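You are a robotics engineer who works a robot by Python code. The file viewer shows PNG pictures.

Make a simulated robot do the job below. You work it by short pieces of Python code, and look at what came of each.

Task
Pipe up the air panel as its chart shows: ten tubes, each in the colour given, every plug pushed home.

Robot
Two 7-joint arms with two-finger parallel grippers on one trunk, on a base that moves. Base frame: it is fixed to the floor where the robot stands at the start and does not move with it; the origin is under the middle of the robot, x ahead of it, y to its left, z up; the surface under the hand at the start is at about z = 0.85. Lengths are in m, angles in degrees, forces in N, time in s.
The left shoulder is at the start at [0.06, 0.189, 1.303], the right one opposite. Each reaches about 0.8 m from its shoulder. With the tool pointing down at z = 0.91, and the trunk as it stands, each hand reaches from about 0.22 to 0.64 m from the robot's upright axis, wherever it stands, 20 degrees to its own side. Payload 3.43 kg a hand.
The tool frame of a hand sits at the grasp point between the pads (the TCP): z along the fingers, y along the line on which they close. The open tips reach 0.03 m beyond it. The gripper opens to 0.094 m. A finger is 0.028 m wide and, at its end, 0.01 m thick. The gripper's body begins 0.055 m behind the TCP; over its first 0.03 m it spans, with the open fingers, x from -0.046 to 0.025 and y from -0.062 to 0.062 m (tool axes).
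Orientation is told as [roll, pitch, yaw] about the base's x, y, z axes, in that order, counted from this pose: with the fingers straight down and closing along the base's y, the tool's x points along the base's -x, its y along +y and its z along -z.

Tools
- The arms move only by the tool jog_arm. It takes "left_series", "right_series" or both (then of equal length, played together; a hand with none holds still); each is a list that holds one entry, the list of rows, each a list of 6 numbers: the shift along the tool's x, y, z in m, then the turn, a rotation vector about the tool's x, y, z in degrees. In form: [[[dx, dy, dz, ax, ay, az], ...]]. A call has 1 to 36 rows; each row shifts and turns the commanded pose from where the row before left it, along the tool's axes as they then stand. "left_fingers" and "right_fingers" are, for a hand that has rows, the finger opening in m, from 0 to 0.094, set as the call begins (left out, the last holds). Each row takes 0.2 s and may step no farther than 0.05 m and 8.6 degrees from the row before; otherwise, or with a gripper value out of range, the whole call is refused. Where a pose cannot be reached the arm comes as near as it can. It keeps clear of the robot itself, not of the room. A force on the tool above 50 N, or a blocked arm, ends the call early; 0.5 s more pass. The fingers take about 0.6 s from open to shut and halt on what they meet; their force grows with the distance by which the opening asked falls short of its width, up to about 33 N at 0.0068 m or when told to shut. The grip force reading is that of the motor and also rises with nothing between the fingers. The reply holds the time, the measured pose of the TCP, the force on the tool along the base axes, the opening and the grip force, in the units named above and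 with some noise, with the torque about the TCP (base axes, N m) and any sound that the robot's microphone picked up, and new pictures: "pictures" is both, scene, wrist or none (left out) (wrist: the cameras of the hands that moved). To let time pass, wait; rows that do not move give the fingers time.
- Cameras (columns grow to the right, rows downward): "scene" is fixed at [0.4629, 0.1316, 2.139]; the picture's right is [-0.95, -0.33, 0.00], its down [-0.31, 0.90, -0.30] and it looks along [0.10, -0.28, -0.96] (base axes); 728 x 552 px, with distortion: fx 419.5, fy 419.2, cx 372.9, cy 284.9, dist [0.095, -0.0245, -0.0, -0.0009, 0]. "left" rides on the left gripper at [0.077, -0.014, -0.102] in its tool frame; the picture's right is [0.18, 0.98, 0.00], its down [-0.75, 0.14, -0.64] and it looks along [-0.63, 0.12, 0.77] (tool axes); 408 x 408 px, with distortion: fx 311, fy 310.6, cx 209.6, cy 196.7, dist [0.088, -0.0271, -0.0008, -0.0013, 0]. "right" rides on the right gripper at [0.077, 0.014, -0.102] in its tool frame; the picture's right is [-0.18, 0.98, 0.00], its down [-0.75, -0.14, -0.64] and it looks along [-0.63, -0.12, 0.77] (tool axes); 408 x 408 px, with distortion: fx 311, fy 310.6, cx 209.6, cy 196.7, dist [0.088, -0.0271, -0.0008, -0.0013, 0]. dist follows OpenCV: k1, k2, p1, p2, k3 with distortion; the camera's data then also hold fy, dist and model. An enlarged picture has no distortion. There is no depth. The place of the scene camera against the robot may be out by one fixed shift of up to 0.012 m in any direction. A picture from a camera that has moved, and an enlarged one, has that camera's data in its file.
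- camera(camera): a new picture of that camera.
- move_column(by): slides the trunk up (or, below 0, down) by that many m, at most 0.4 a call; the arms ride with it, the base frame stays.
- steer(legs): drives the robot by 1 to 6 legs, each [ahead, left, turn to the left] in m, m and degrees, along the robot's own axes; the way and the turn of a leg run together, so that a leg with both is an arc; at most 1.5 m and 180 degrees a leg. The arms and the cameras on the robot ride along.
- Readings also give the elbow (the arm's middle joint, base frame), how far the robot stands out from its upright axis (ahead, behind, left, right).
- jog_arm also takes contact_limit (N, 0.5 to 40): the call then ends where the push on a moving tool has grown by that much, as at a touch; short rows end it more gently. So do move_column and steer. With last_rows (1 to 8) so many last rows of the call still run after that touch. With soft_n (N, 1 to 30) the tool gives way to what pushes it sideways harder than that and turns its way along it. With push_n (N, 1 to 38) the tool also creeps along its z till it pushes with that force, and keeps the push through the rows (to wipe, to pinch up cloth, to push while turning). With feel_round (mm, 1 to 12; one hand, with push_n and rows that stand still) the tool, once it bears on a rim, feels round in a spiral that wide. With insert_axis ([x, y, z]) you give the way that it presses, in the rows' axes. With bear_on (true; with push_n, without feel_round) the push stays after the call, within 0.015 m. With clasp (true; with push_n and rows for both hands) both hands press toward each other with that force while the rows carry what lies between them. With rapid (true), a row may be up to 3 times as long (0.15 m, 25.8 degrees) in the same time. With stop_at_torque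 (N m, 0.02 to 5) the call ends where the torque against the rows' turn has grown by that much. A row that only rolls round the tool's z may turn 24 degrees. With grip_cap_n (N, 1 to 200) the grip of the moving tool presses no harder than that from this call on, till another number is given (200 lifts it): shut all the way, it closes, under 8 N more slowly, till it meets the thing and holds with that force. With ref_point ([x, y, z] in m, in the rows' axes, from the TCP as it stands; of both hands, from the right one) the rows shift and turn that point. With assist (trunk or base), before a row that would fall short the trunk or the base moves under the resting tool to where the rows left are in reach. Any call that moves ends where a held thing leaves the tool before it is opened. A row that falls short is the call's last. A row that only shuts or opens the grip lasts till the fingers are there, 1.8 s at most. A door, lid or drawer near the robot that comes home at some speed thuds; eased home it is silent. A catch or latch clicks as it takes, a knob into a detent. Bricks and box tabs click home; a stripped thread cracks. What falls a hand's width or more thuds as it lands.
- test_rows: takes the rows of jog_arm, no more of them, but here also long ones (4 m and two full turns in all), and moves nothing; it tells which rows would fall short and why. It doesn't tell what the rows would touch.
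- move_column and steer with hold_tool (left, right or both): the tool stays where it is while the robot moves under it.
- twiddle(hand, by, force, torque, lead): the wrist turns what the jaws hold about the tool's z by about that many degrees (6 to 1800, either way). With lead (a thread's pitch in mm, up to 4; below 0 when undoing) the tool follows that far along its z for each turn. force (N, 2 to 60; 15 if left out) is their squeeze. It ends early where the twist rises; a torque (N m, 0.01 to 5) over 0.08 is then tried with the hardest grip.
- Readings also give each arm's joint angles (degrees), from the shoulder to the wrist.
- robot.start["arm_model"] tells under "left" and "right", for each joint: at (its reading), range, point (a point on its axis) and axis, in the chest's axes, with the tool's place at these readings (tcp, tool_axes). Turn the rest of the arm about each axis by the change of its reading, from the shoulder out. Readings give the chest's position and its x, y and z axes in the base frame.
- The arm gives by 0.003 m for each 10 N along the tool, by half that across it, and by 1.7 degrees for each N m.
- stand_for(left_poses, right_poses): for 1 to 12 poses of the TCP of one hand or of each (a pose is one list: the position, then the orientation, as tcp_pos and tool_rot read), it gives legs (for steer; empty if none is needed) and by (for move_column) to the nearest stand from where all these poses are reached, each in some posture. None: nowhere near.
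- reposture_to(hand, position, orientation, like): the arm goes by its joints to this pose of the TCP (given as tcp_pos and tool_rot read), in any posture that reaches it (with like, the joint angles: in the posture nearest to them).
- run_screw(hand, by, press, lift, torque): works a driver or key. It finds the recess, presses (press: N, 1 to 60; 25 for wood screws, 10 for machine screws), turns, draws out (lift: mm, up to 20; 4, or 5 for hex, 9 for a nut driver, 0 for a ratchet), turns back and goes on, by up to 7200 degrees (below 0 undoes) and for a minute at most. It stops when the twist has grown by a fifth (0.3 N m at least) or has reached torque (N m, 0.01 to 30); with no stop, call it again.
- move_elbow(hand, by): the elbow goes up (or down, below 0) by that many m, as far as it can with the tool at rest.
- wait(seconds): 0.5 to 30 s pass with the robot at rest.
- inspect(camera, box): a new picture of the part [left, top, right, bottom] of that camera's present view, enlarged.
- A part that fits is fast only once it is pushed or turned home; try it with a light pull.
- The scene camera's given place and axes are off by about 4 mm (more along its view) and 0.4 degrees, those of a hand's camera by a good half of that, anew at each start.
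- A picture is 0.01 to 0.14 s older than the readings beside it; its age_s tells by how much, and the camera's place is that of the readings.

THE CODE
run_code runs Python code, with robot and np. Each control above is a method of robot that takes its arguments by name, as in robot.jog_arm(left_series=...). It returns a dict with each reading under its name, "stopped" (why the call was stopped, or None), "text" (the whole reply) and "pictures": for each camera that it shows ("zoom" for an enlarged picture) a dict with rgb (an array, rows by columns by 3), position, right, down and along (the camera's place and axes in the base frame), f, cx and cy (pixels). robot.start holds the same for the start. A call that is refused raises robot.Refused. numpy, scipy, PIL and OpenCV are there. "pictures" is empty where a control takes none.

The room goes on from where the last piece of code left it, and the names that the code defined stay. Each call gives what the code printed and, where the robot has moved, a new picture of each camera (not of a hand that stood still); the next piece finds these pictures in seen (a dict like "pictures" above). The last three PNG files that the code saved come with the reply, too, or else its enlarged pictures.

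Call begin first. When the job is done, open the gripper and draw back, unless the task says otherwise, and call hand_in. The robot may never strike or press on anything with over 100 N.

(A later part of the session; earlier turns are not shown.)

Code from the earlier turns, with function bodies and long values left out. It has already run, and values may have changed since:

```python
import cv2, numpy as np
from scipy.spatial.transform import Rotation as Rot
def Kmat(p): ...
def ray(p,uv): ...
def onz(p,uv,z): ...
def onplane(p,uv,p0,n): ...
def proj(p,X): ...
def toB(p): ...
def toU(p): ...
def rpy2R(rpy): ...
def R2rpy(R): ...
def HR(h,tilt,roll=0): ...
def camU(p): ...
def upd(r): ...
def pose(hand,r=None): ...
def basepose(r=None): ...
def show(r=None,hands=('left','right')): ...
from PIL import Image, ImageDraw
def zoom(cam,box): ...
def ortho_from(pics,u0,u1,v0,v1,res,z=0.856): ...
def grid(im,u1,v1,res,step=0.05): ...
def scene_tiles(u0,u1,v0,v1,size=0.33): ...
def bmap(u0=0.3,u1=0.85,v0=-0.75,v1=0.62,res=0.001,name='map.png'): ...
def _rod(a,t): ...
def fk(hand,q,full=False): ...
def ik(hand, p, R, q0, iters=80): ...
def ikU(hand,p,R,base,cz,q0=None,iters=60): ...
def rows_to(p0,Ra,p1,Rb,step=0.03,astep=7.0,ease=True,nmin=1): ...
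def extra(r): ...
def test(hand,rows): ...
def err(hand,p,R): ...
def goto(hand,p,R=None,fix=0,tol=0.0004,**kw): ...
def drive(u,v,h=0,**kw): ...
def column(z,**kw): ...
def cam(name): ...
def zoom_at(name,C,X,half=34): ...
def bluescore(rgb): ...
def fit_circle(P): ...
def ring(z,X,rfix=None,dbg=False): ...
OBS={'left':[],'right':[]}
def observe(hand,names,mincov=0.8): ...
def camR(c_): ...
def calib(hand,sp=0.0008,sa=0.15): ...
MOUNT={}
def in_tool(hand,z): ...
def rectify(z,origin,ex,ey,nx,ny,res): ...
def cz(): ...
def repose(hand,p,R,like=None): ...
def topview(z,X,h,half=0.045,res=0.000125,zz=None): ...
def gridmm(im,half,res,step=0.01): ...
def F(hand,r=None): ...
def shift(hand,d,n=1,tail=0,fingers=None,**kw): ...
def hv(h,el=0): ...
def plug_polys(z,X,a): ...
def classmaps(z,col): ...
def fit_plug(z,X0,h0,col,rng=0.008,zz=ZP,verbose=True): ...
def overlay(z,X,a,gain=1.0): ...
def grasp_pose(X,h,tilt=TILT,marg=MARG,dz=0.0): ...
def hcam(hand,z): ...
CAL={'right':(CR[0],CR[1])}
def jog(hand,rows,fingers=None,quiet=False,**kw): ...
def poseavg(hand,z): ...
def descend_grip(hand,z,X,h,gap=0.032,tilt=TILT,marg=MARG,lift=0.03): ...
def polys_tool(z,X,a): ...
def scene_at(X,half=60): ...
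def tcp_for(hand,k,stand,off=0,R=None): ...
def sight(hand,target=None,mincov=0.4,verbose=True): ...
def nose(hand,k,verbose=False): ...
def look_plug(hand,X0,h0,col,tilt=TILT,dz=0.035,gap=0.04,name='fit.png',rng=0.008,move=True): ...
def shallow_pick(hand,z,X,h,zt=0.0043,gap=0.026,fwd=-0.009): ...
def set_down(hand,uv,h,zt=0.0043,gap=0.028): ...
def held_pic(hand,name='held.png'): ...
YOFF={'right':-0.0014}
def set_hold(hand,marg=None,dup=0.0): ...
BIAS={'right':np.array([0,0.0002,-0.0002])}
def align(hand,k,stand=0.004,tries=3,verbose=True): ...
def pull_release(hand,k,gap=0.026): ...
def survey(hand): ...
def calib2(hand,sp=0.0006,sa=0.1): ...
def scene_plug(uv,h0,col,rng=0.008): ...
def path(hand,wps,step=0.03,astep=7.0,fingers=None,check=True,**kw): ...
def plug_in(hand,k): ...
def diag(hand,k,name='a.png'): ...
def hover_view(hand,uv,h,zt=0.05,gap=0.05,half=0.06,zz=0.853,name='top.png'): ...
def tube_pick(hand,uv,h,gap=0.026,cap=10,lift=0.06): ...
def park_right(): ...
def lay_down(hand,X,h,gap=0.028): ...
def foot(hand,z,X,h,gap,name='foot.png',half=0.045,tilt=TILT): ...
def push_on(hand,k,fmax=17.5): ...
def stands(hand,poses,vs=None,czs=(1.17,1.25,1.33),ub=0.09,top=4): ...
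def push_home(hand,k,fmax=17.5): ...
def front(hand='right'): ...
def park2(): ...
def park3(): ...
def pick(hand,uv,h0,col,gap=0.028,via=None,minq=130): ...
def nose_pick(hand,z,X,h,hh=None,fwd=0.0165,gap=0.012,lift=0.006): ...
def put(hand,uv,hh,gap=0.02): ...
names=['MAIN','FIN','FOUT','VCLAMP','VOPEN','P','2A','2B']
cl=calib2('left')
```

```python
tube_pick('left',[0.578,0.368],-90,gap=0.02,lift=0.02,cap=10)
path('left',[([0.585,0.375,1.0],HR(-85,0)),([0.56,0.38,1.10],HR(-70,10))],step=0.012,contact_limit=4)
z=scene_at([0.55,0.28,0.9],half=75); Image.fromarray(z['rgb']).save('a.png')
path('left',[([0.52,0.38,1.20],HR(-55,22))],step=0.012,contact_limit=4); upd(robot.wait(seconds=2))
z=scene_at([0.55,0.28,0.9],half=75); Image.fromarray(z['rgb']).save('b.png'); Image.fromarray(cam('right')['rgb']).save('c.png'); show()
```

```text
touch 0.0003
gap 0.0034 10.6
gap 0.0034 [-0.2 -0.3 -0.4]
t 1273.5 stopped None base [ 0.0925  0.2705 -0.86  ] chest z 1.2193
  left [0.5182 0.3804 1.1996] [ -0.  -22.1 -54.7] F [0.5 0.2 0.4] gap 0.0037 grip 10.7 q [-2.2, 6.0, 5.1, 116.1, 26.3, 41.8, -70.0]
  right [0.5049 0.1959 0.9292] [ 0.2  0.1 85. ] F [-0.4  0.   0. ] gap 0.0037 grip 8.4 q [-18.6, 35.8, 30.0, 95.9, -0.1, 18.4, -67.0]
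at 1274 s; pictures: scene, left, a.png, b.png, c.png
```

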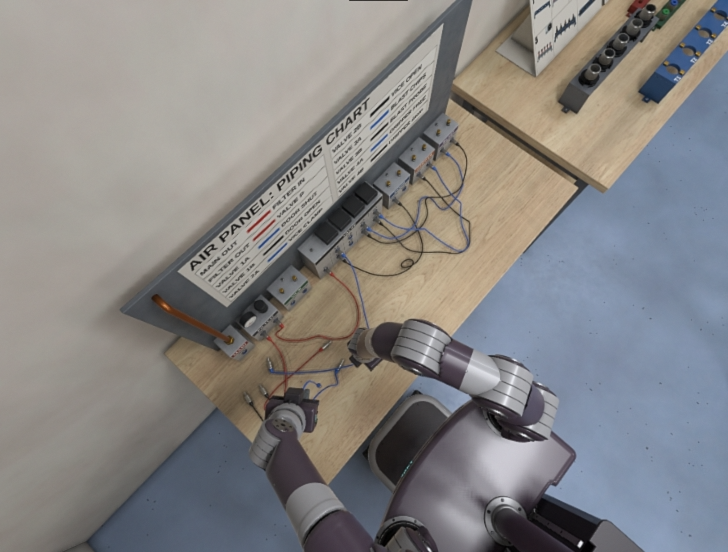

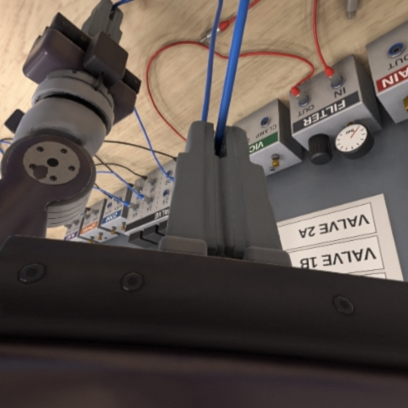

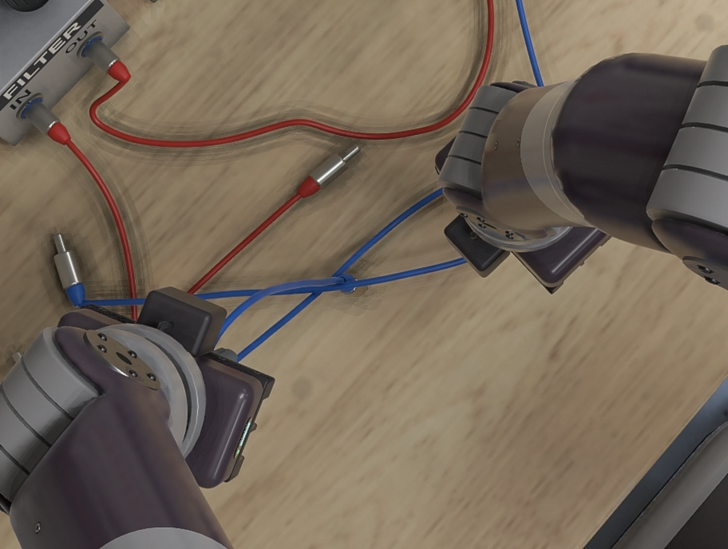

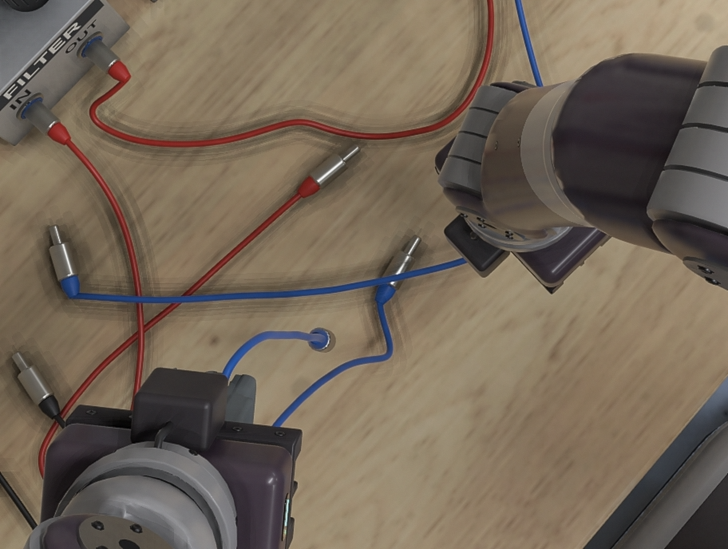

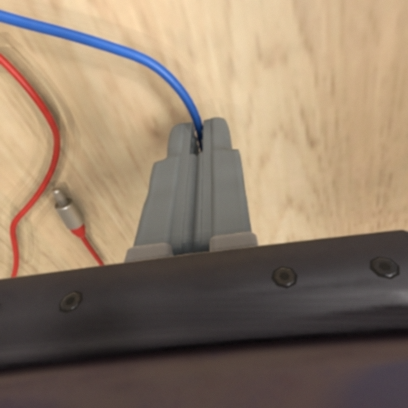

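```python
path('left',[([0.44,0.37,1.22],HR(-80,15)),([0.41,0.33,1.20],HR(-90,8))],step=0.01,astep=4); upd(robot.wait(seconds=2))
path('right',[([0.53,0.19,0.89],HR(88,0))],step=0.01)
jog('right',[[0]*6]*3,0.02,grip_cap_n=200); shift('right',[0,0,0.1],n=4)
path('right',[([0.45,0.0,1.05],HR(20,10)),([0.33,-0.10,1.08],HR(-20,8))],step=0.04)
path('left',[([0.41,0.24,1.17],HR(-90,5)),([0.41,0.25,1.10],HR(-90,0)),([0.41,0.33,0.99],HR(-90,0)),([0.415,0.40,0.89],HR(-90,0))],step=0.012,astep=4)
jog('left',[[0]*6]*3,0.03,grip_cap_n=200); shift('left',[0,0,0.1],n=4)
def park_left():
    b=basepose(); p,R=pose('left'); hd=R2rpy(R)[2]
    path('left',[([min(p[0],0.60),p[1],max(p[2],1.03)],HR(np.clip(hd,-60,60),14)),([0.32,b[1]+0.42,cz()-0.08],HR(30,8))],step=0.04)
park_left(); m=bmap(0.33,0.80,0.0,0.62,res=0.0007)
```

```text
NOTE: heard: thud, thud
at 1310 s; pictures: scene, right, left, map.png
```

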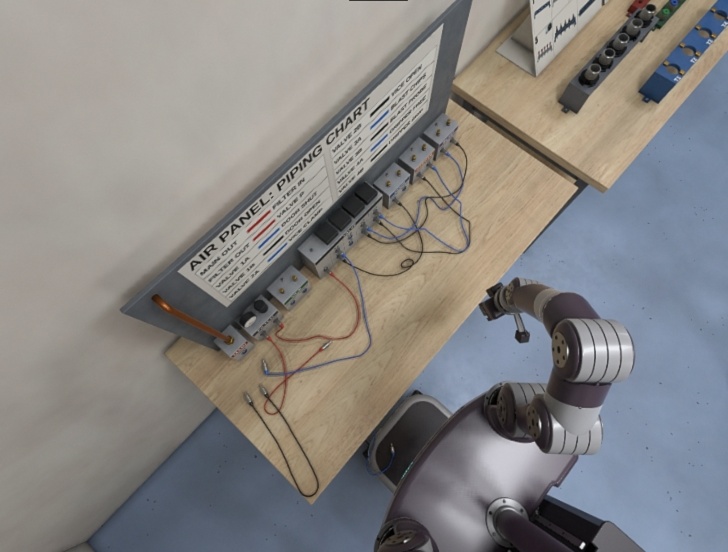

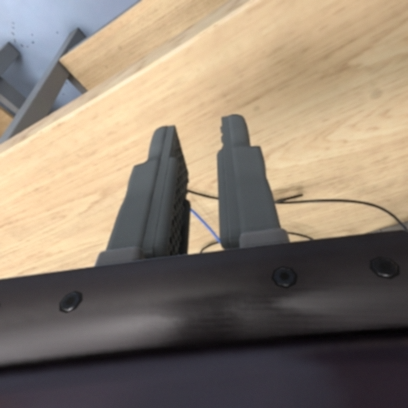

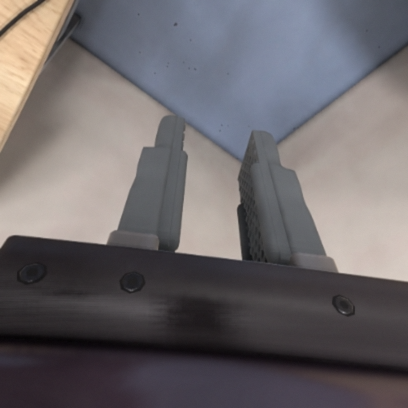

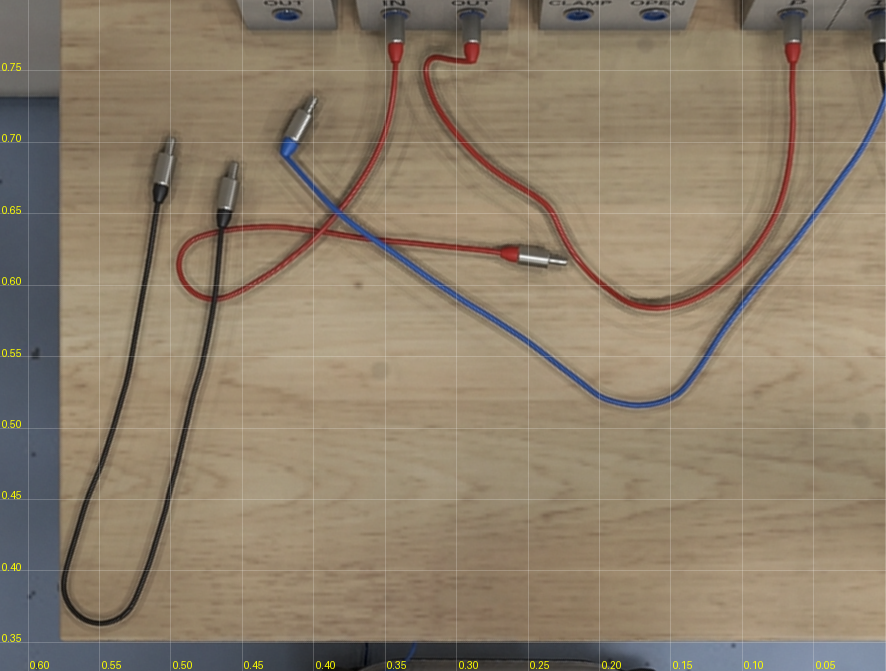

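```python
z=zoom('scene',[335,400,455,491]); Image.fromarray(np.clip(z['rgb']*1.6,0,255).astype(np.uint8)).save('a.png'); ZF=z; show()
```

```text
t 1309.9 stopped None base [ 0.0925  0.2705 -0.86  ] chest z 1.2283
  left [0.3224 0.6896 1.1402] [-0.2 -8.  30. ] F [-0.5  0.3  0. ] gap 0.0294 grip 0.1 q [57.8, -5.4, 20.1, 125.9, 6.9, 32.5, -32.6]
  right [ 0.328  -0.1007  1.0792] [ -0.1  -8.  -19.7] F [0.6 0.5 0.5] gap 0.0198 grip 0.1 q [48.2, -8.5, 35.5, 126.9, 11.6, 19.5, -39.9]
at 1310 s; pictures: a.png
```

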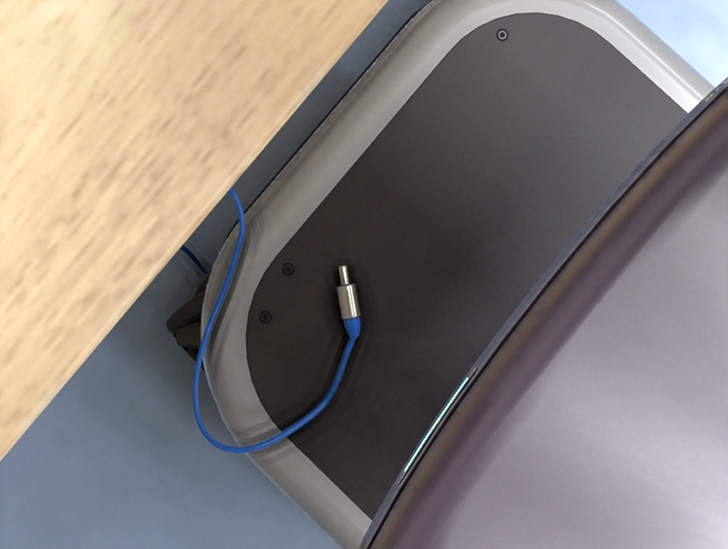

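```python
path('left',[([0.27,0.62,1.05],HR(-60,5)),([0.25,0.58,0.98],HR(-70,-8))],step=0.04,fingers=0.094); show(hands=['left'])
C=cam('left'); ZL=hcam('left',zoom('left',[100,0,330,230])); Image.fromarray(np.clip(ZL['rgb']*1.5,0,255).astype(np.uint8)).resize((816,816),Image.BICUBIC).save('a.png')
```

```text
t 1314.3 stopped None base [ 0.0925  0.2705 -0.86  ] chest z 1.2199
  left [0.246  0.5781 0.9797] [  0.    8.2 -69.9] F [-0.8 -0.8  0.6] gap 0.0941 grip 0.0 q [42.6, -17.5, 65.0, 130.7, -99.4, 7.6, -12.4]
at 1314 s; pictures: scene, left, a.png
```

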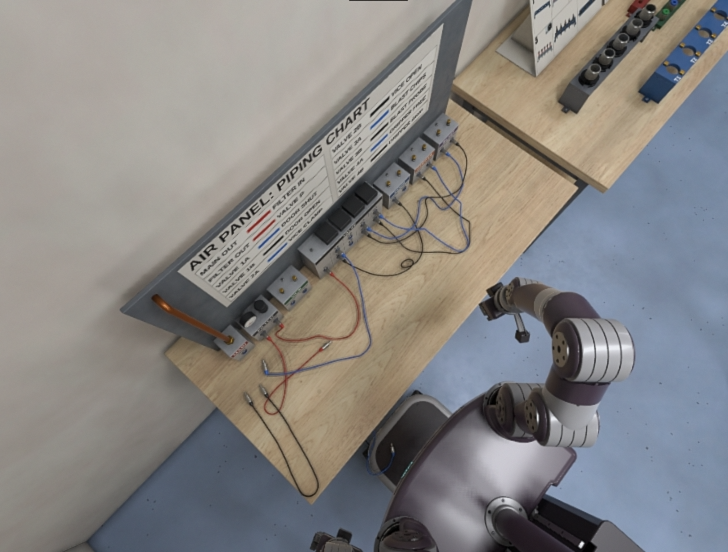

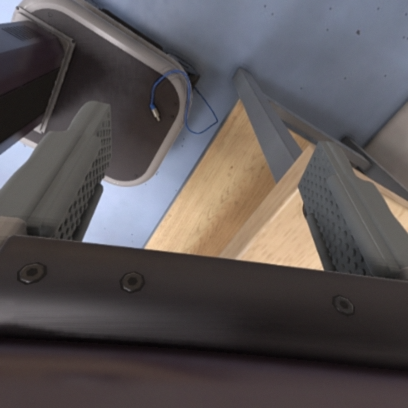

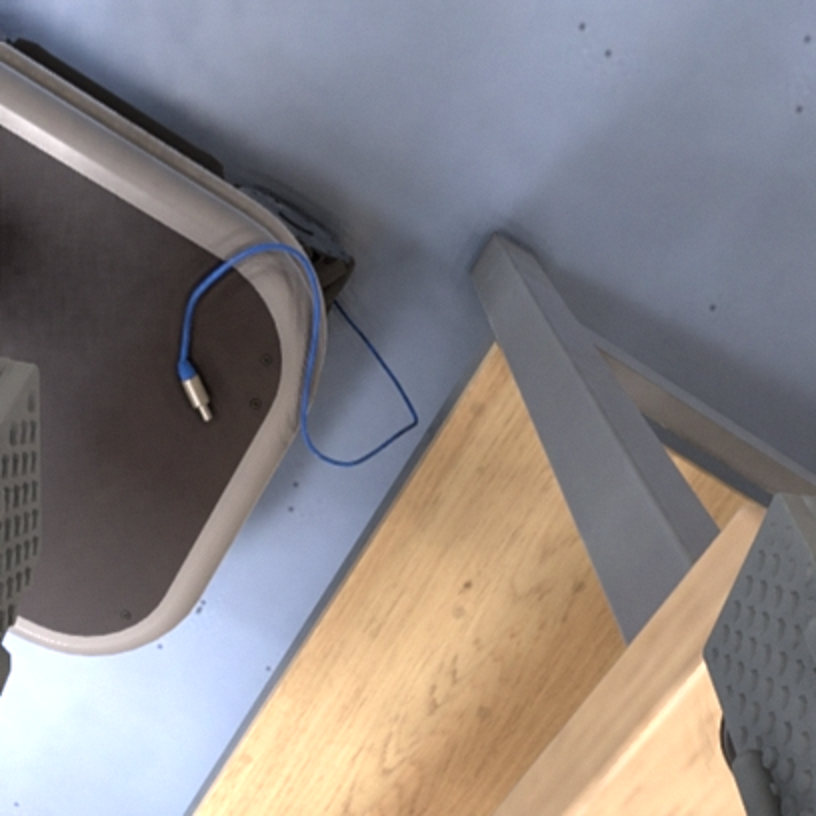

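```python
def tri(z1,uv1,z2,uv2):
    d1,d2=ray(z1,uv1),ray(z2,uv2); A=np.c_[d1,-d2]; t=np.linalg.lstsq(A,z2['position']-z1['position'],rcond=None)[0]
    a,b=z1['position']+t[0]*d1,z2['position']+t[1]*d2; return (a+b)/2,np.linalg.norm(a-b)
print('deck plug',tri(ZF,(352,330),ZL,(186/2,368/2)),'screw',tri(ZF,(288,269),ZL,(256/2,403/2)))
print('floor',onz(ZL,[(335/2,302/2),(416/2,420/2),(352/2,263/2),(497/2,235/2)],0.002))
path('left',[([0.27,0.62,1.05],HR(-60,5)),([0.30,0.66,1.12],HR(20,8))],step=0.04,fingers=0.03)
path('right',[([0.22,-0.25,1.10],HR(-90,8)),([0.10,-0.28,1.10],HR(-180,12)),([0.08,-0.28,1.10],HR(150,15))],step=0.04,fingers=0.094)
C=cam('right'); print(onz(C,[(110,10),(300,10),(120,240),(300,230),(204,240)],0.0))
```

```text
deck plug (array([0.2164, 0.3569, 0.2404]), np.float64(0.005367847421394749)) screw (array([0.2749, 0.3571, 0.2331]), np.float64(0.0054405938953493126))
floor [[0.3152 0.4082 0.002 ]
 [0.4406 0.3497 0.002 ]
 [0.3117 0.4467 0.002 ]
 [0.4142 0.5353 0.002 ]]
Traceback (most recent call last):
  File "code113", line 7, in <module>
    path('left',[([0.27,0.62,1.05],HR(-60,5)),([0.30,0.66,1.12],HR(20,8))],step=0.04,fingers=0.03)
    ~~~~^^^^^^^^^^^^^^^^^^^^^^^^^^^^^^^^^^^^^^^^^^^^^^^^^^^^^^^^^^^^^^^^^^^^^^^^^^^^^^^^^^^^^^^^^^
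  File "code35", line 10, in path
    if 'every row is in reach' not in t: raise RuntimeError('reach: '+t)
                                         ^^^^^^^^^^^^^^^^^^^^^^^^^^^^^^^
RuntimeError: reach: left hand would fall short: row 3 (row 3: joint 4 at its end (1 is at the shoulder); short by 0.027 m and 5.0 degrees; another posture of the arm reaches the last pose; with assist the robot looks for a place from which the rows are in reach)
at 1314 s; pictures: scene
```

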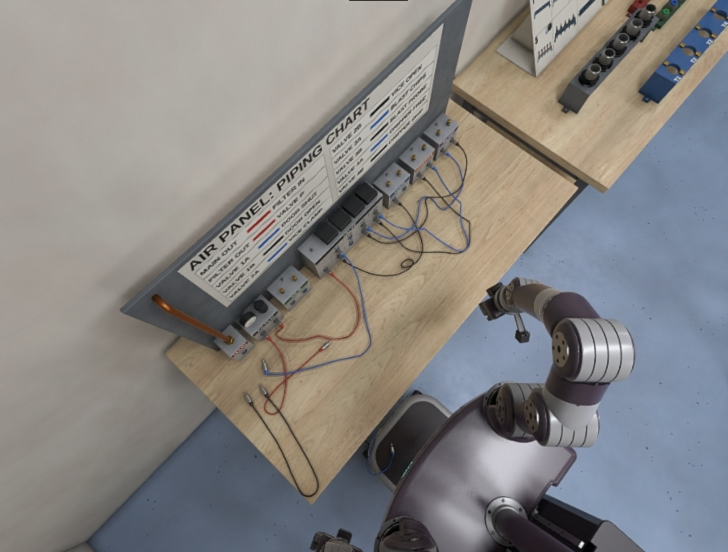

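```python
path('left',[([0.33,0.64,1.02],HR(-50,3)),([0.36,0.66,1.10],HR(10,10))],step=0.04,fingers=0.03)
path('right',[([0.25,-0.25,1.08],HR(-90,8)),([0.12,-0.28,1.06],HR(-180,12)),([0.10,-0.28,1.06],HR(150,15))],step=0.04,fingers=0.094)
C=cam('right'); print(onz(C,[(110,10),(300,10),(120,240),(300,230),(204,240)],0.0)); show()
```

```text
Traceback (most recent call last):
  File "code114", line 2, in <module>
    path('left',[([0.33,0.64,1.02],HR(-50,3)),([0.36,0.66,1.10],HR(10,10))],step=0.04,fingers=0.03)
    ~~~~^^^^^^^^^^^^^^^^^^^^^^^^^^^^^^^^^^^^^^^^^^^^^^^^^^^^^^^^^^^^^^^^^^^^^^^^^^^^^^^^^^^^^^^^^^^
  File "code35", line 10, in path
    if 'every row is in reach' not in t: raise RuntimeError('reach: '+t)
                                         ^^^^^^^^^^^^^^^^^^^^^^^^^^^^^^^
RuntimeError: reach: left hand would fall short: row 4 (row 4: joint 4 at its end (1 is at the shoulder); short by 0.027 m and 5.0 degrees; another posture of the arm reaches the last pose; with assist the robot looks for a place from which the rows are in reach)
at 1314 s; pictures: scene
```

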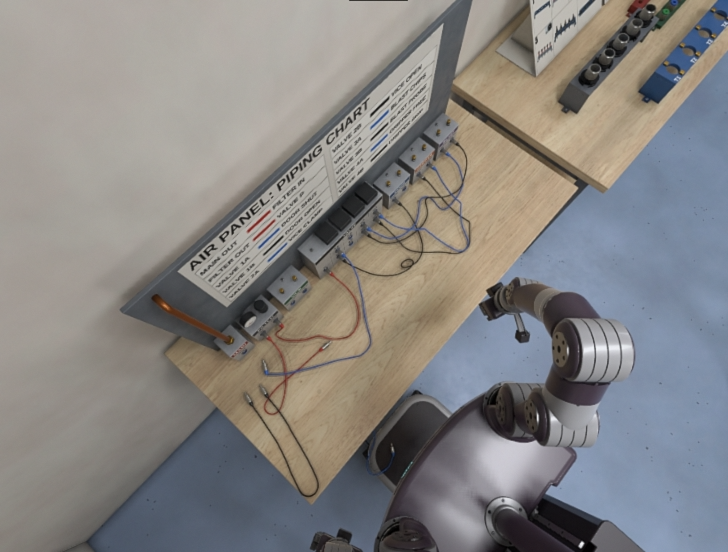

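```python
repose('left',[0.38,0.62,1.10],HR(10,5)); jog('left',[[0]*6]*3,0.03)
path('right',[([0.25,-0.25,1.08],HR(-90,8)),([0.12,-0.28,1.06],HR(-180,12)),([0.10,-0.28,1.06],HR(150,15))],step=0.04,fingers=0.094)
C=cam('right'); print(onz(C,[(110,10),(300,10),(120,240),(300,230),(204,240)],0.0)); show()
```

```text
[[-0.0285  0.2049  0.    ]
 [-0.453  -0.2756  0.    ]
 [-1.0381  1.5257  0.    ]
 [-1.8938  0.4521  0.    ]
 [-1.4976  1.0789  0.    ]]
t 1325.2 stopped None base [ 0.0925  0.2705 -0.86  ] chest z 1.2332
  left [0.3791 0.6183 1.1002] [ 0.1 -4.9 10.1] F [ 1.6  0.  -0.5] gap 0.0298 grip 0.1 q [37.9, -4.7, 31.8, 121.6, 4.8, 27.0, -31.2]
  right [ 0.1007 -0.279   1.061 ] [ -0.1 -15.  149.9] F [ 0.6 -0.1  0.6] gap 0.0938 grip 0.1 q [89.9, 19.2, 32.2, 92.1, -18.3, 45.5, 133.4]
at 1325 s; pictures: scene, right, left
```

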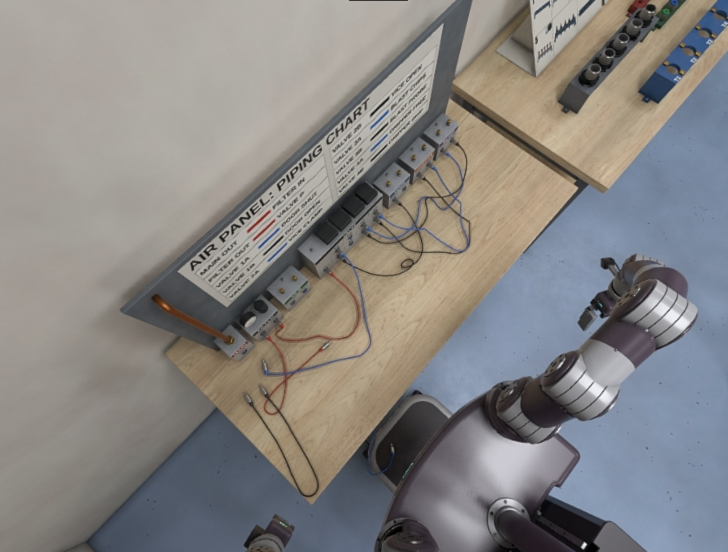

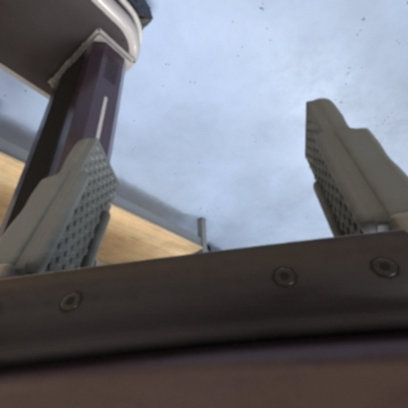

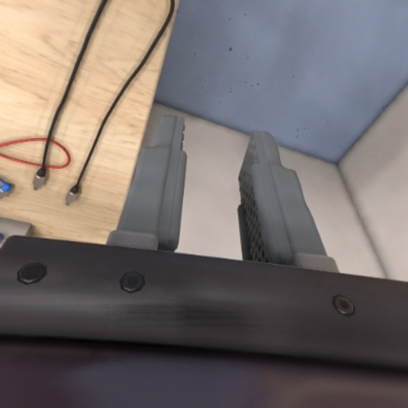

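```python
path('right',[([0.12,-0.28,1.06],HR(-180,12)),([0.25,-0.25,1.08],HR(-90,8)),([0.42,0.03,1.08],HR(0,8))],step=0.04,fingers=0.04)
path('left',[([0.42,0.46,1.10],HR(0,8))],step=0.04)
b=basepose(); drive(b[0]-0.15,b[1],h=b[2],contact_limit=10); print(basepose())
z=zoom('scene',[335,400,485,514]); Image.fromarray(np.clip(z['rgb']*1.5,0,255).astype(np.uint8)).save('a.png'); ZF=z
```

```text
[-0.0586  0.2725 -0.66  ]
at 1338 s; pictures: scene, right, left, a.png
```

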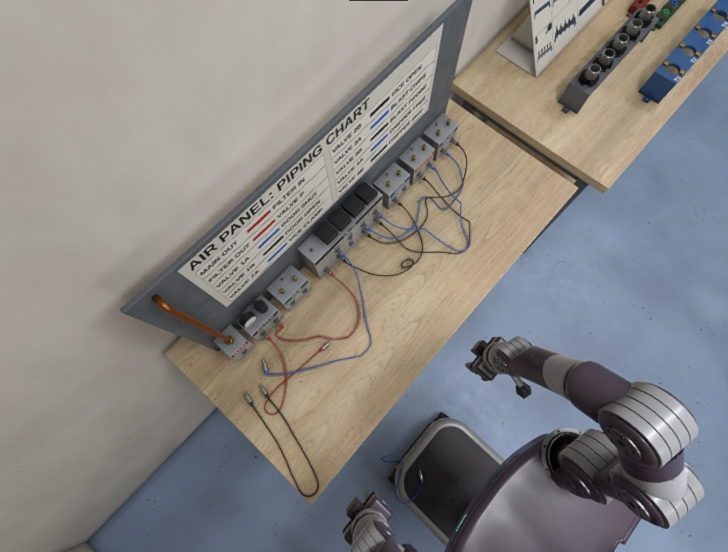

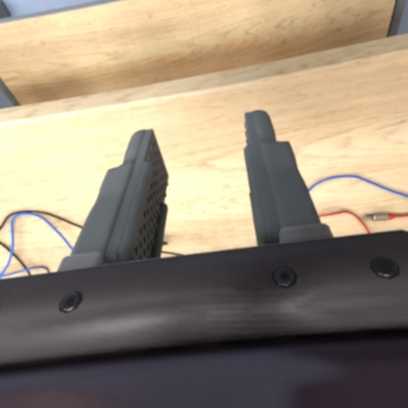

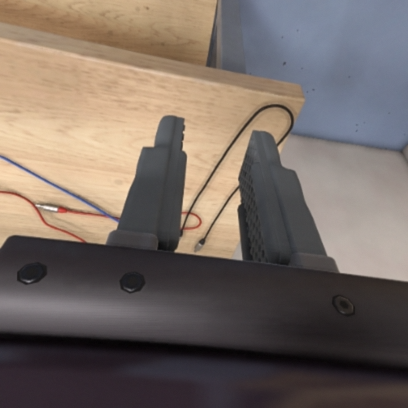

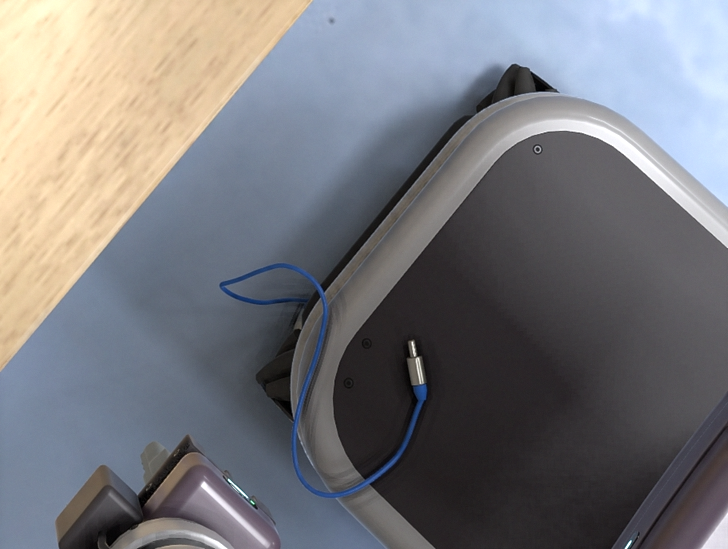

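```python
b=basepose(); drive(b[0]-0.37,b[1],h=b[2],contact_limit=10); b=basepose(); print(b)
z=zoom('scene',[440,430,590,544]); Image.fromarray(np.clip(z['rgb']*1.5,0,255).astype(np.uint8)).save('a.png'); ZF=z; show()
```

```text
[-0.4269  0.2716 -0.46  ]
t 1346.0 stopped None base [-0.4269  0.2716 -0.46  ] chest z 1.2329
  left [-0.1038  0.4598  1.1022] [ 0.1 -8.2 -0.2] F [ 0.3  0.1 -0.2] gap 0.0298 grip 0.1 q [0.7, -7.6, 30.1, 128.0, -0.2, 21.3, 0.0]
  right [-0.1022  0.0302  1.0785] [ 0.1 -7.9  0.2] F [-0.4  0.3 -0.8] gap 0.0405 grip 0.1 q [11.7, -4.2, 34.7, 123.8, 5.8, 18.0, -17.8]
at 1346 s; pictures: scene, right, left, a.png
```

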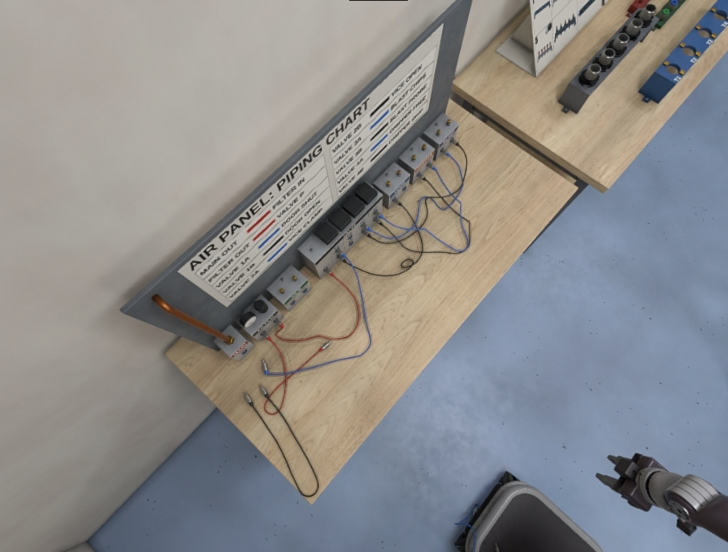

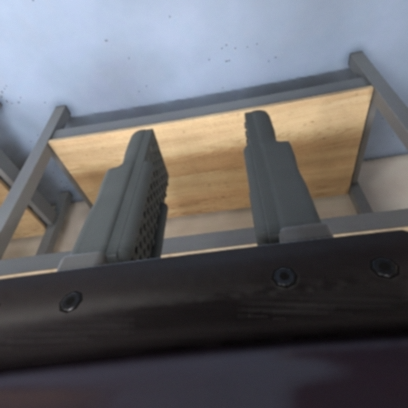

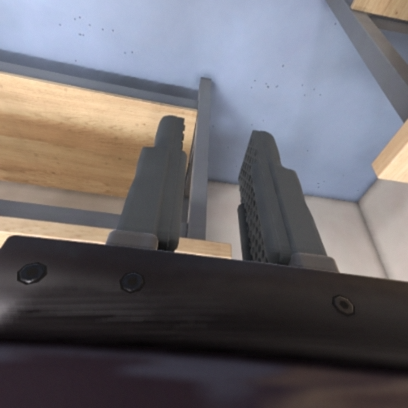

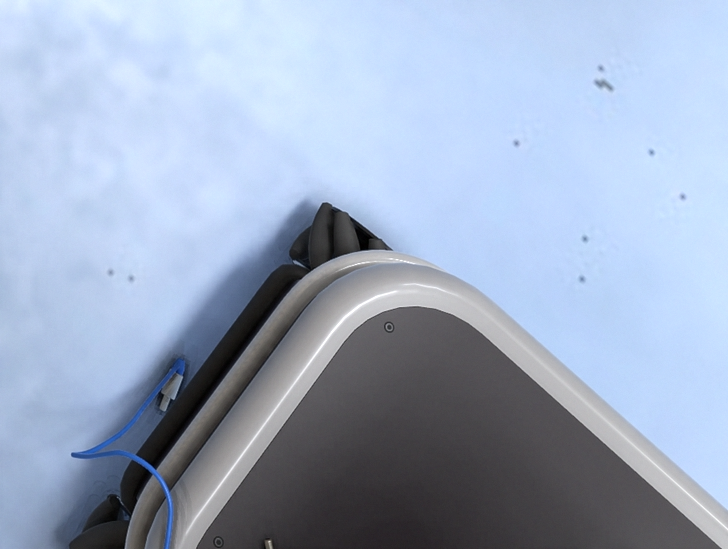

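```python
b=basepose()
def rel(x,y,z): 
    b=basepose(); c_,s_=np.cos(np.radians(b[2])),np.sin(np.radians(b[2])); return np.array([b[0]+c_*x-s_*y,b[1]+s_*x+c_*y,z])
def unrel(p):
    b=basepose(); return Rot.from_euler('z',-b[2],degrees=True).apply(np.array(p)-[b[0],b[1],0])
path('left',[(rel(0.40,0.27,1.05),HR(-100,0))],step=0.04,fingers=0.094)
path('right',[(rel(0.42,-0.17,1.03),HR(105,5))],step=0.04,fingers=0.094)
column(0.93); column(0.66); show()
VL=hcam('left',zoom('left',[90,0,330,240])); VR=hcam('right',zoom('right',[90,0,330,240]))
Image.fromarray(np.clip(np.hstack([VL['rgb'],VR['rgb']])*1.3,0,255).astype(np.uint8)).resize((1224,612),Image.BICUBIC).save('a.png')
```

```text
t 1365.0 stopped None base [-0.4268  0.2715 -0.46  ] chest z 0.661
  left [-0.0253  0.5378  0.4759] [  0.    0.  -99.6] F [ 0.3 -0.3 -0.9] gap 0.0938 grip 0.0 q [13.5, 16.3, 30.3, 103.0, 0.2, 30.3, -112.7]
  right [-0.0091  0.0985  0.4559] [  0.1  -4.9 104.8] F [-0.5 -0.6 -0.7] gap 0.0935 grip 0.1 q [-0.5, 16.1, 40.3, 92.0, 8.9, 33.3, -112.4]
at 1365 s; pictures: scene, right, left, a.png
```

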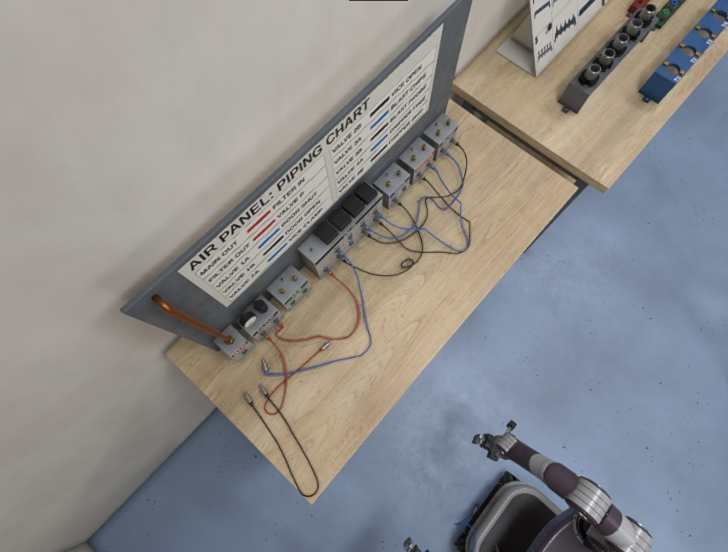

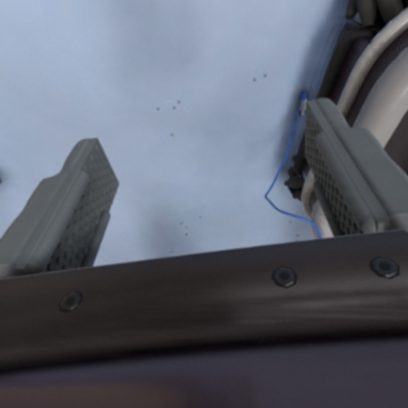

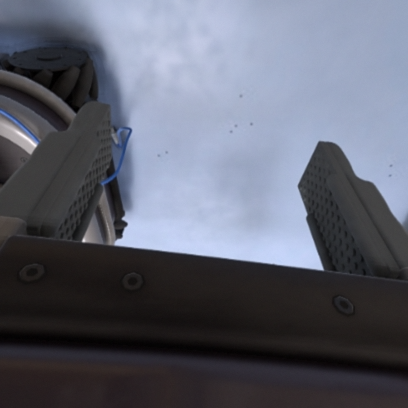

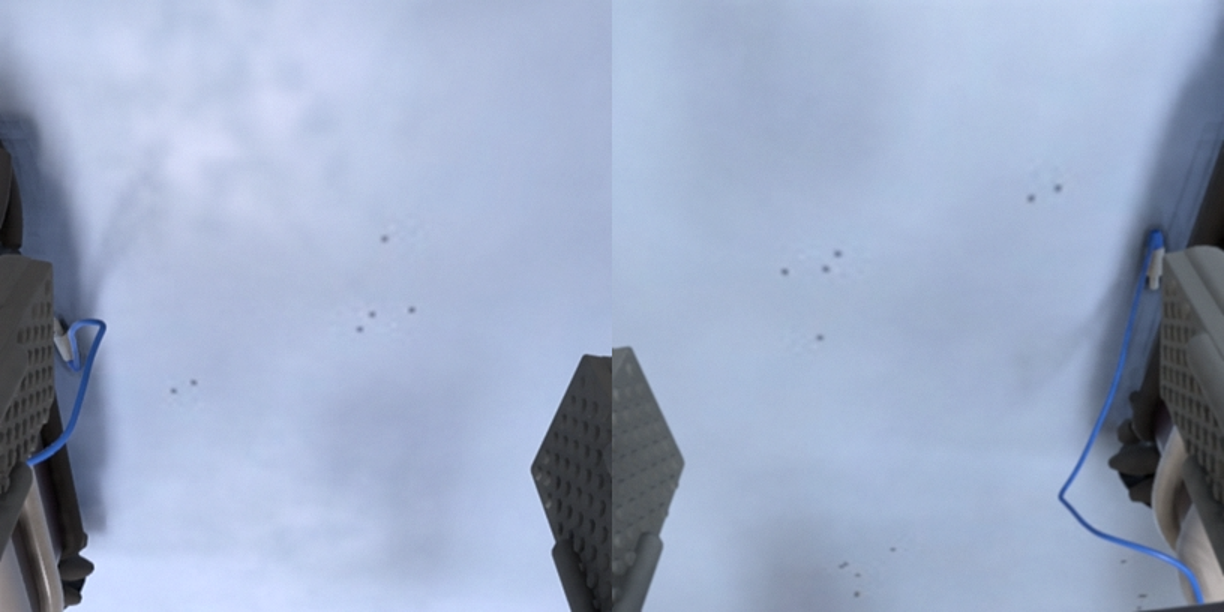

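```python
s=1/1.5
K=tri(VR,(450*s,497*s),VL,(103*s,323*s)); print('kink',unrel(K[0]),K[1], unrel(tri(VR,(450*s,497*s),ZF,(73,455))[0]))
print('boot',unrel(tri(VR,(545*s,232*s),VL,(75*s,370*s))[0]))
# match the upper branch between the right hand's and the scene's picture
def curve(pts,n=40):
    pts=np.array(pts,float); t=np.r_[0,np.cumsum(np.linalg.norm(np.diff(pts,axis=0),axis=1))]; tt=np.linspace(0,t[-1],n)
    return np.c_[np.interp(tt,t,pts[:,0]),np.interp(tt,t,pts[:,1])]
cl_=curve([(103,323),(95,360),(83,395),(68,435),(52,452),(30,462)])*s
for uv in [(465,517),(485,534),(515,544),(545,555),(570,570),(585,590)]:
    o=[tri(VR,np.array(uv)*s,VL,c_) for c_ in cl_]; i=int(np.argmin([x[1] for x in o])); 
    cs=curve([(73,455),(100,455),(125,455),(150,468),(165,495),(170,530)]); o2=[tri(VR,np.array(uv)*s,ZF,c_) for c_ in cs]; j=int(np.argmin([x[1] for x in o2]))
    print(uv,unrel(o[i][0]),round(o[i][1],4),'|',unrel(o2[j][0]),round(o2[j][1],4))
```

```text
kink [0.2851 0.1248 0.1567] 0.0010375782030452075 [0.2836 0.1157 0.1668]
boot [0.2175 0.0005 0.0039]
(465, 517) [0.2828 0.1099 0.1903] 0.0003 | [0.2822 0.1124 0.1878] 0.0003
(485, 534) [0.2775 0.0979 0.2159] 0.0003 | [0.2764 0.0989 0.215 ] 0.001
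(515, 544) [0.2649 0.087  0.2332] 0.0002 | [0.266  0.0841 0.2359] 0.0007
(545, 555) [0.2536 0.0857 0.2404] 0.0094 | [0.2526 0.0787 0.2484] 0.0003
(570, 570) [0.248  0.0871 0.2472] 0.0252 | [0.2393 0.0814 0.2566] 0.0001
(585, 590) [0.2459 0.0913 0.2563] 0.0362 | [0.2327 0.0849 0.268 ] 0.0006
at 1365 s; pictures: none, as the robot has not moved
```

```python
path('right',[(rel(0.38,-0.25,0.52),HR(0,8))],step=0.04,fingers=0.03)
G=rel(0.276,0.095,0.232)
print(ikU('left',G,HR(25,0),basepose(),0.64)[:2])
path('left',[(rel(0.36,0.16,0.45),HR(0,0)),(G+[0,0,0.075],HR(25,0))],step=0.03,fingers=0.05); show(hands=['left'])
p0,Ra=pose('left'); print(test('left',rows_to(p0,Ra,G,HR(25,0),step=0.01))['text'])
V2=hcam('left',zoom('left',[90,10,330,250])); im=np.clip(V2['rgb']*1.4,0,255).astype(np.uint8)
for q in [(0.2851,0.1248,0.1567),(0.2828,0.111,0.189),(0.277,0.098,0.2155),(0.2655,0.0855,0.2345),(0.2526,0.0787,0.2484)]:
    cv2.circle(im,tuple(int(x) for x in proj(V2,rel(*q))),4,(255,255,0),1)
Image.fromarray(im).resize((612,612)).save('a.png')
```

```text
(array([-23.6009,  46.2347,  46.7262, 101.7377,   0.0852, -14.655 ,  48.9714]), np.float64(1.5996760696610957e-16))
t 1374.4 stopped None base [-0.4268  0.2715 -0.46  ] chest z 0.6648
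  left [-0.1486  0.3654  0.3093] [-0.2 -0.1 24.9] F [ 0.9 -0.3  0.4] gap 0.0502 grip 0.1 q [-22.8, 32.1, 49.8, 107.3, -0.3, -9.5, 48.5]
every row is in reach
at 1374 s; pictures: scene, right, left, a.png
```

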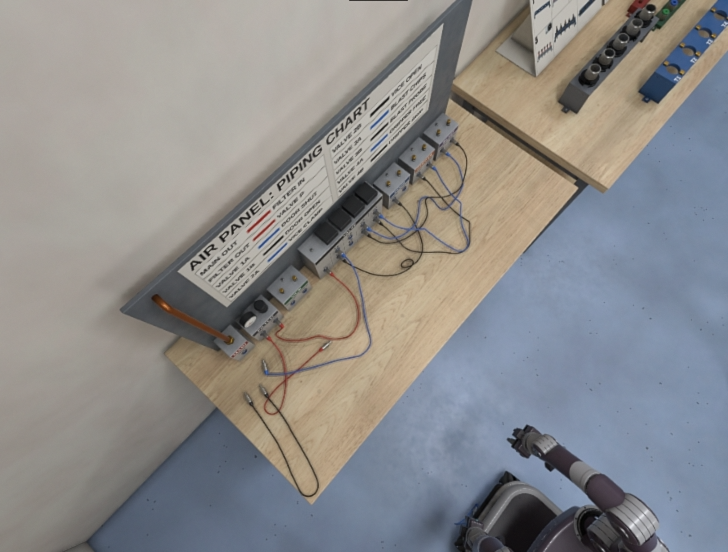

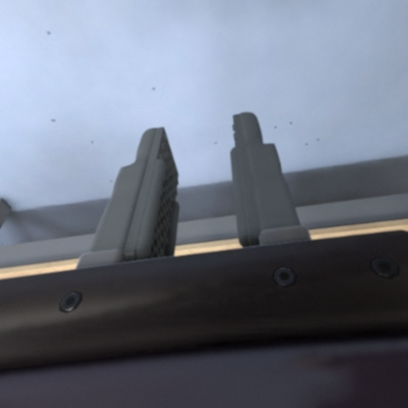

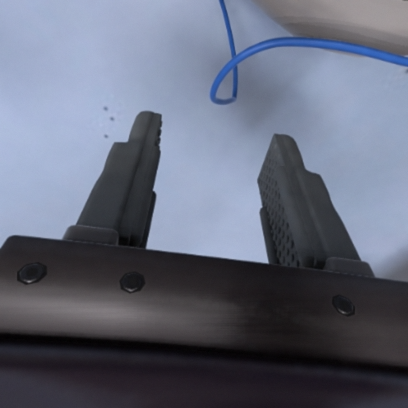

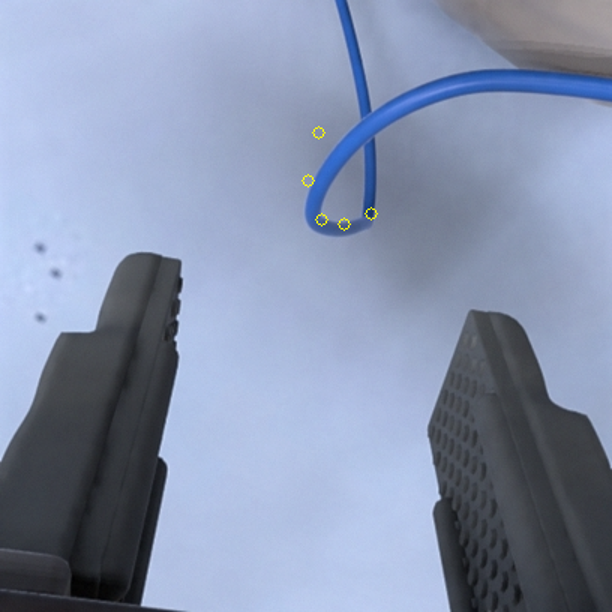

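```python
path('left',[(G,HR(25,0))],step=0.008,fingers=0.04,contact_limit=3)
Image.fromarray(cam('left')['rgb']).save('a.png')
r=jog('left',[[0]*6]*6,0.0,grip_cap_n=22); print(r['left_finger_gap'],r['left_grip_force'])
path('left',[(rel(0.30,0.10,0.33),HR(25,0))],step=0.01,contact_limit=4); show(hands=['left'])
```

```text
0.0065 25.5
t 1385.3 stopped None base [-0.4268  0.2715 -0.46  ] chest z 0.6648
  left [-0.1254  0.371   0.3298] [ 0.  -0.1 24.8] F [-0.9 -0.5 -0.2] gap 0.0065 grip 25.5 q [-19.5, 29.4, 46.8, 107.5, 1.9, -3.8, 43.1]
at 1385 s; pictures: scene, left, a.png
```

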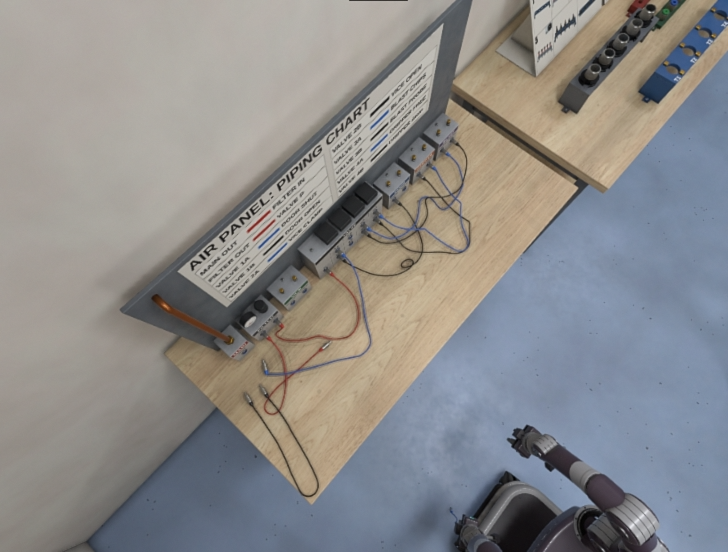

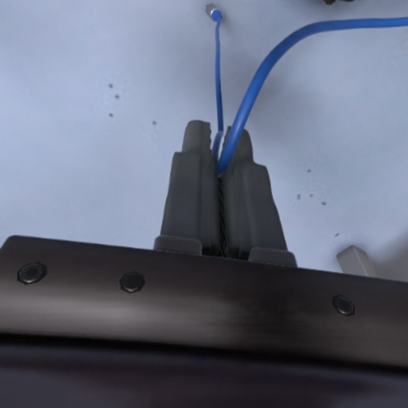

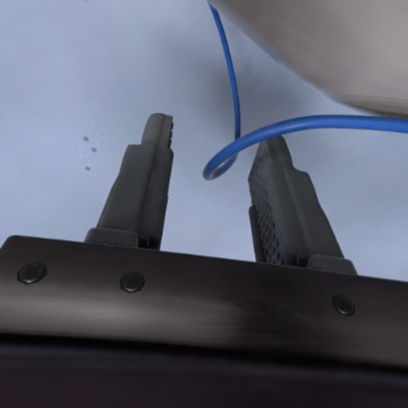

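```python
r=robot.wait(seconds=0.5)
print(r['text'])
from PIL import Image
Image.fromarray(robot.camera(camera='scene')['pictures']['scene']['rgb']).save('s.png')
Image.fromarray(robot.camera(camera='left')['pictures']['left']['rgb']).save('l.png')
Image.fromarray(robot.camera(camera='right')['pictures']['right']['rgb']).save('r.png')
```

```text
clock: 1387.8
left_tcp_pos: [0.0274, 0.3904, 0.3299]
left_tool_rot: [0.0, -0.1, 2.3]
left_wrist_force: [-0.1, 0.5, -1.1]
left_mean force: [-0.09, 0.17, -0.21]
left_moment: [0.0, 0.02, 0.0]
left_finger_gap: 0.0065
left_grip_force: 25.8
left_joint angles: [-19.6, 29.5, 46.7, 107.5, 2.1, -3.7, 42.9]
left_elbow: [0.012, 0.4026, 0.8058]
right_tcp_pos: [-0.0398, 0.0358, 0.5183]
right_tool_rot: [0.1, -7.7, -22.3]
right_wrist_force: [-0.3, -0.3, -0.1]
right_mean force: [0.13, -0.31, 0.28]
right_moment: [0.02, 0.01, 0.0]
right_finger_gap: 0.0301
right_grip_force: 0.0
right_joint angles: [11.7, 0.6, 36.1, 110.1, 4.2, 25.5, -16.1]
right_elbow: [-0.2132, 0.1477, 0.9326]
trunk travel left (down, up): [-0.237, 0.753]
robot x, y, heading: [-0.2894, 0.4149, -23.1]
stands out: [0.422, 0.242, 0.272, 0.298]
chest position: [-0.2927, 0.4137, 0.6648]
chest axes: [[0.9192, -0.3938, -0.0012], [0.3938, 0.9192, 0.0005], [0.0009, -0.0009, 1.0]]
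at 1388 s; pictures: scene, s.png, l.png, r.png
```

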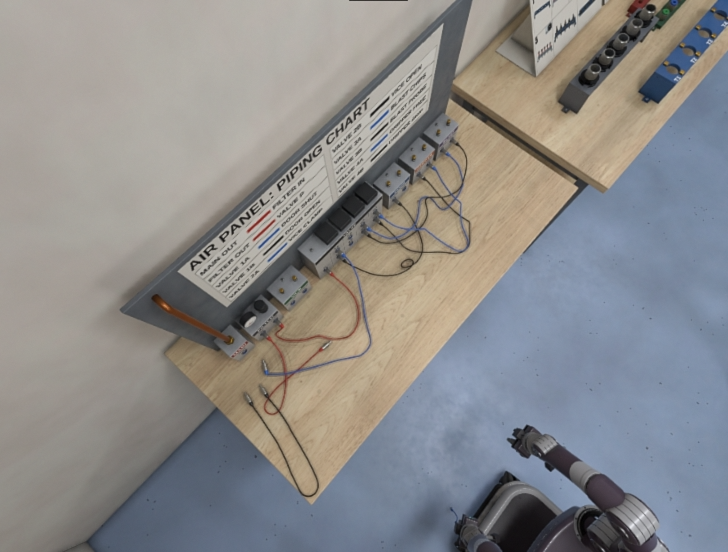

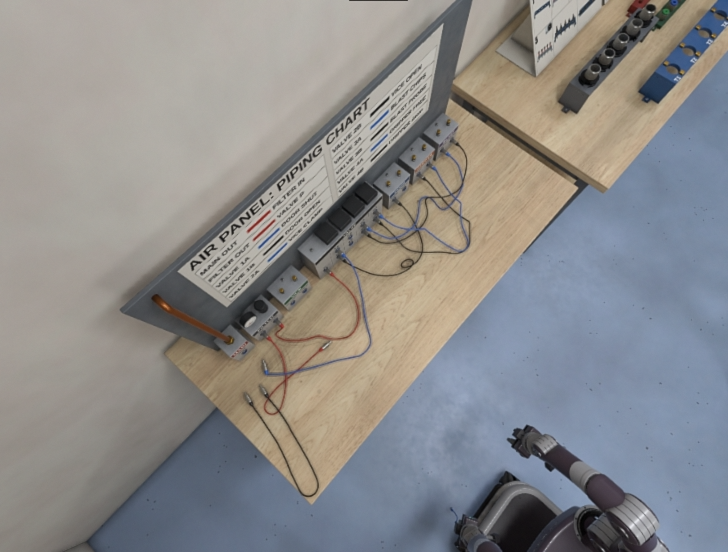

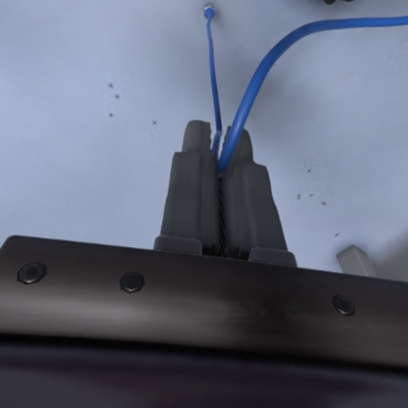

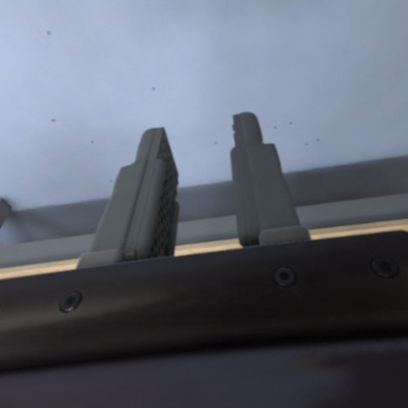

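```python
upd(r)
r=column(cz()+0.22,contact_limit=8); show()
print(extra(r))
```

```text
t 1402.2 stopped None base [-0.4268  0.2715 -0.46  ] chest z 0.8819
  left [-0.1244  0.3705  0.5505] [-0.  -0.1 24.9] F [-0.1  0.3  0. ] gap 0.0065 grip 26.5 q [-19.6, 29.4, 45.7, 108.3, 2.3, -3.6, 42.7]
  right [-0.0483  0.0174  0.7371] [ 0.1 -7.7  0.3] F [-0.1  0.2 -1. ] gap 0.0301 grip 0.1 q [11.6, 1.4, 34.1, 111.4, 4.2, 25.5, -16.1]
at 1402 s; pictures: scene, right, left
```

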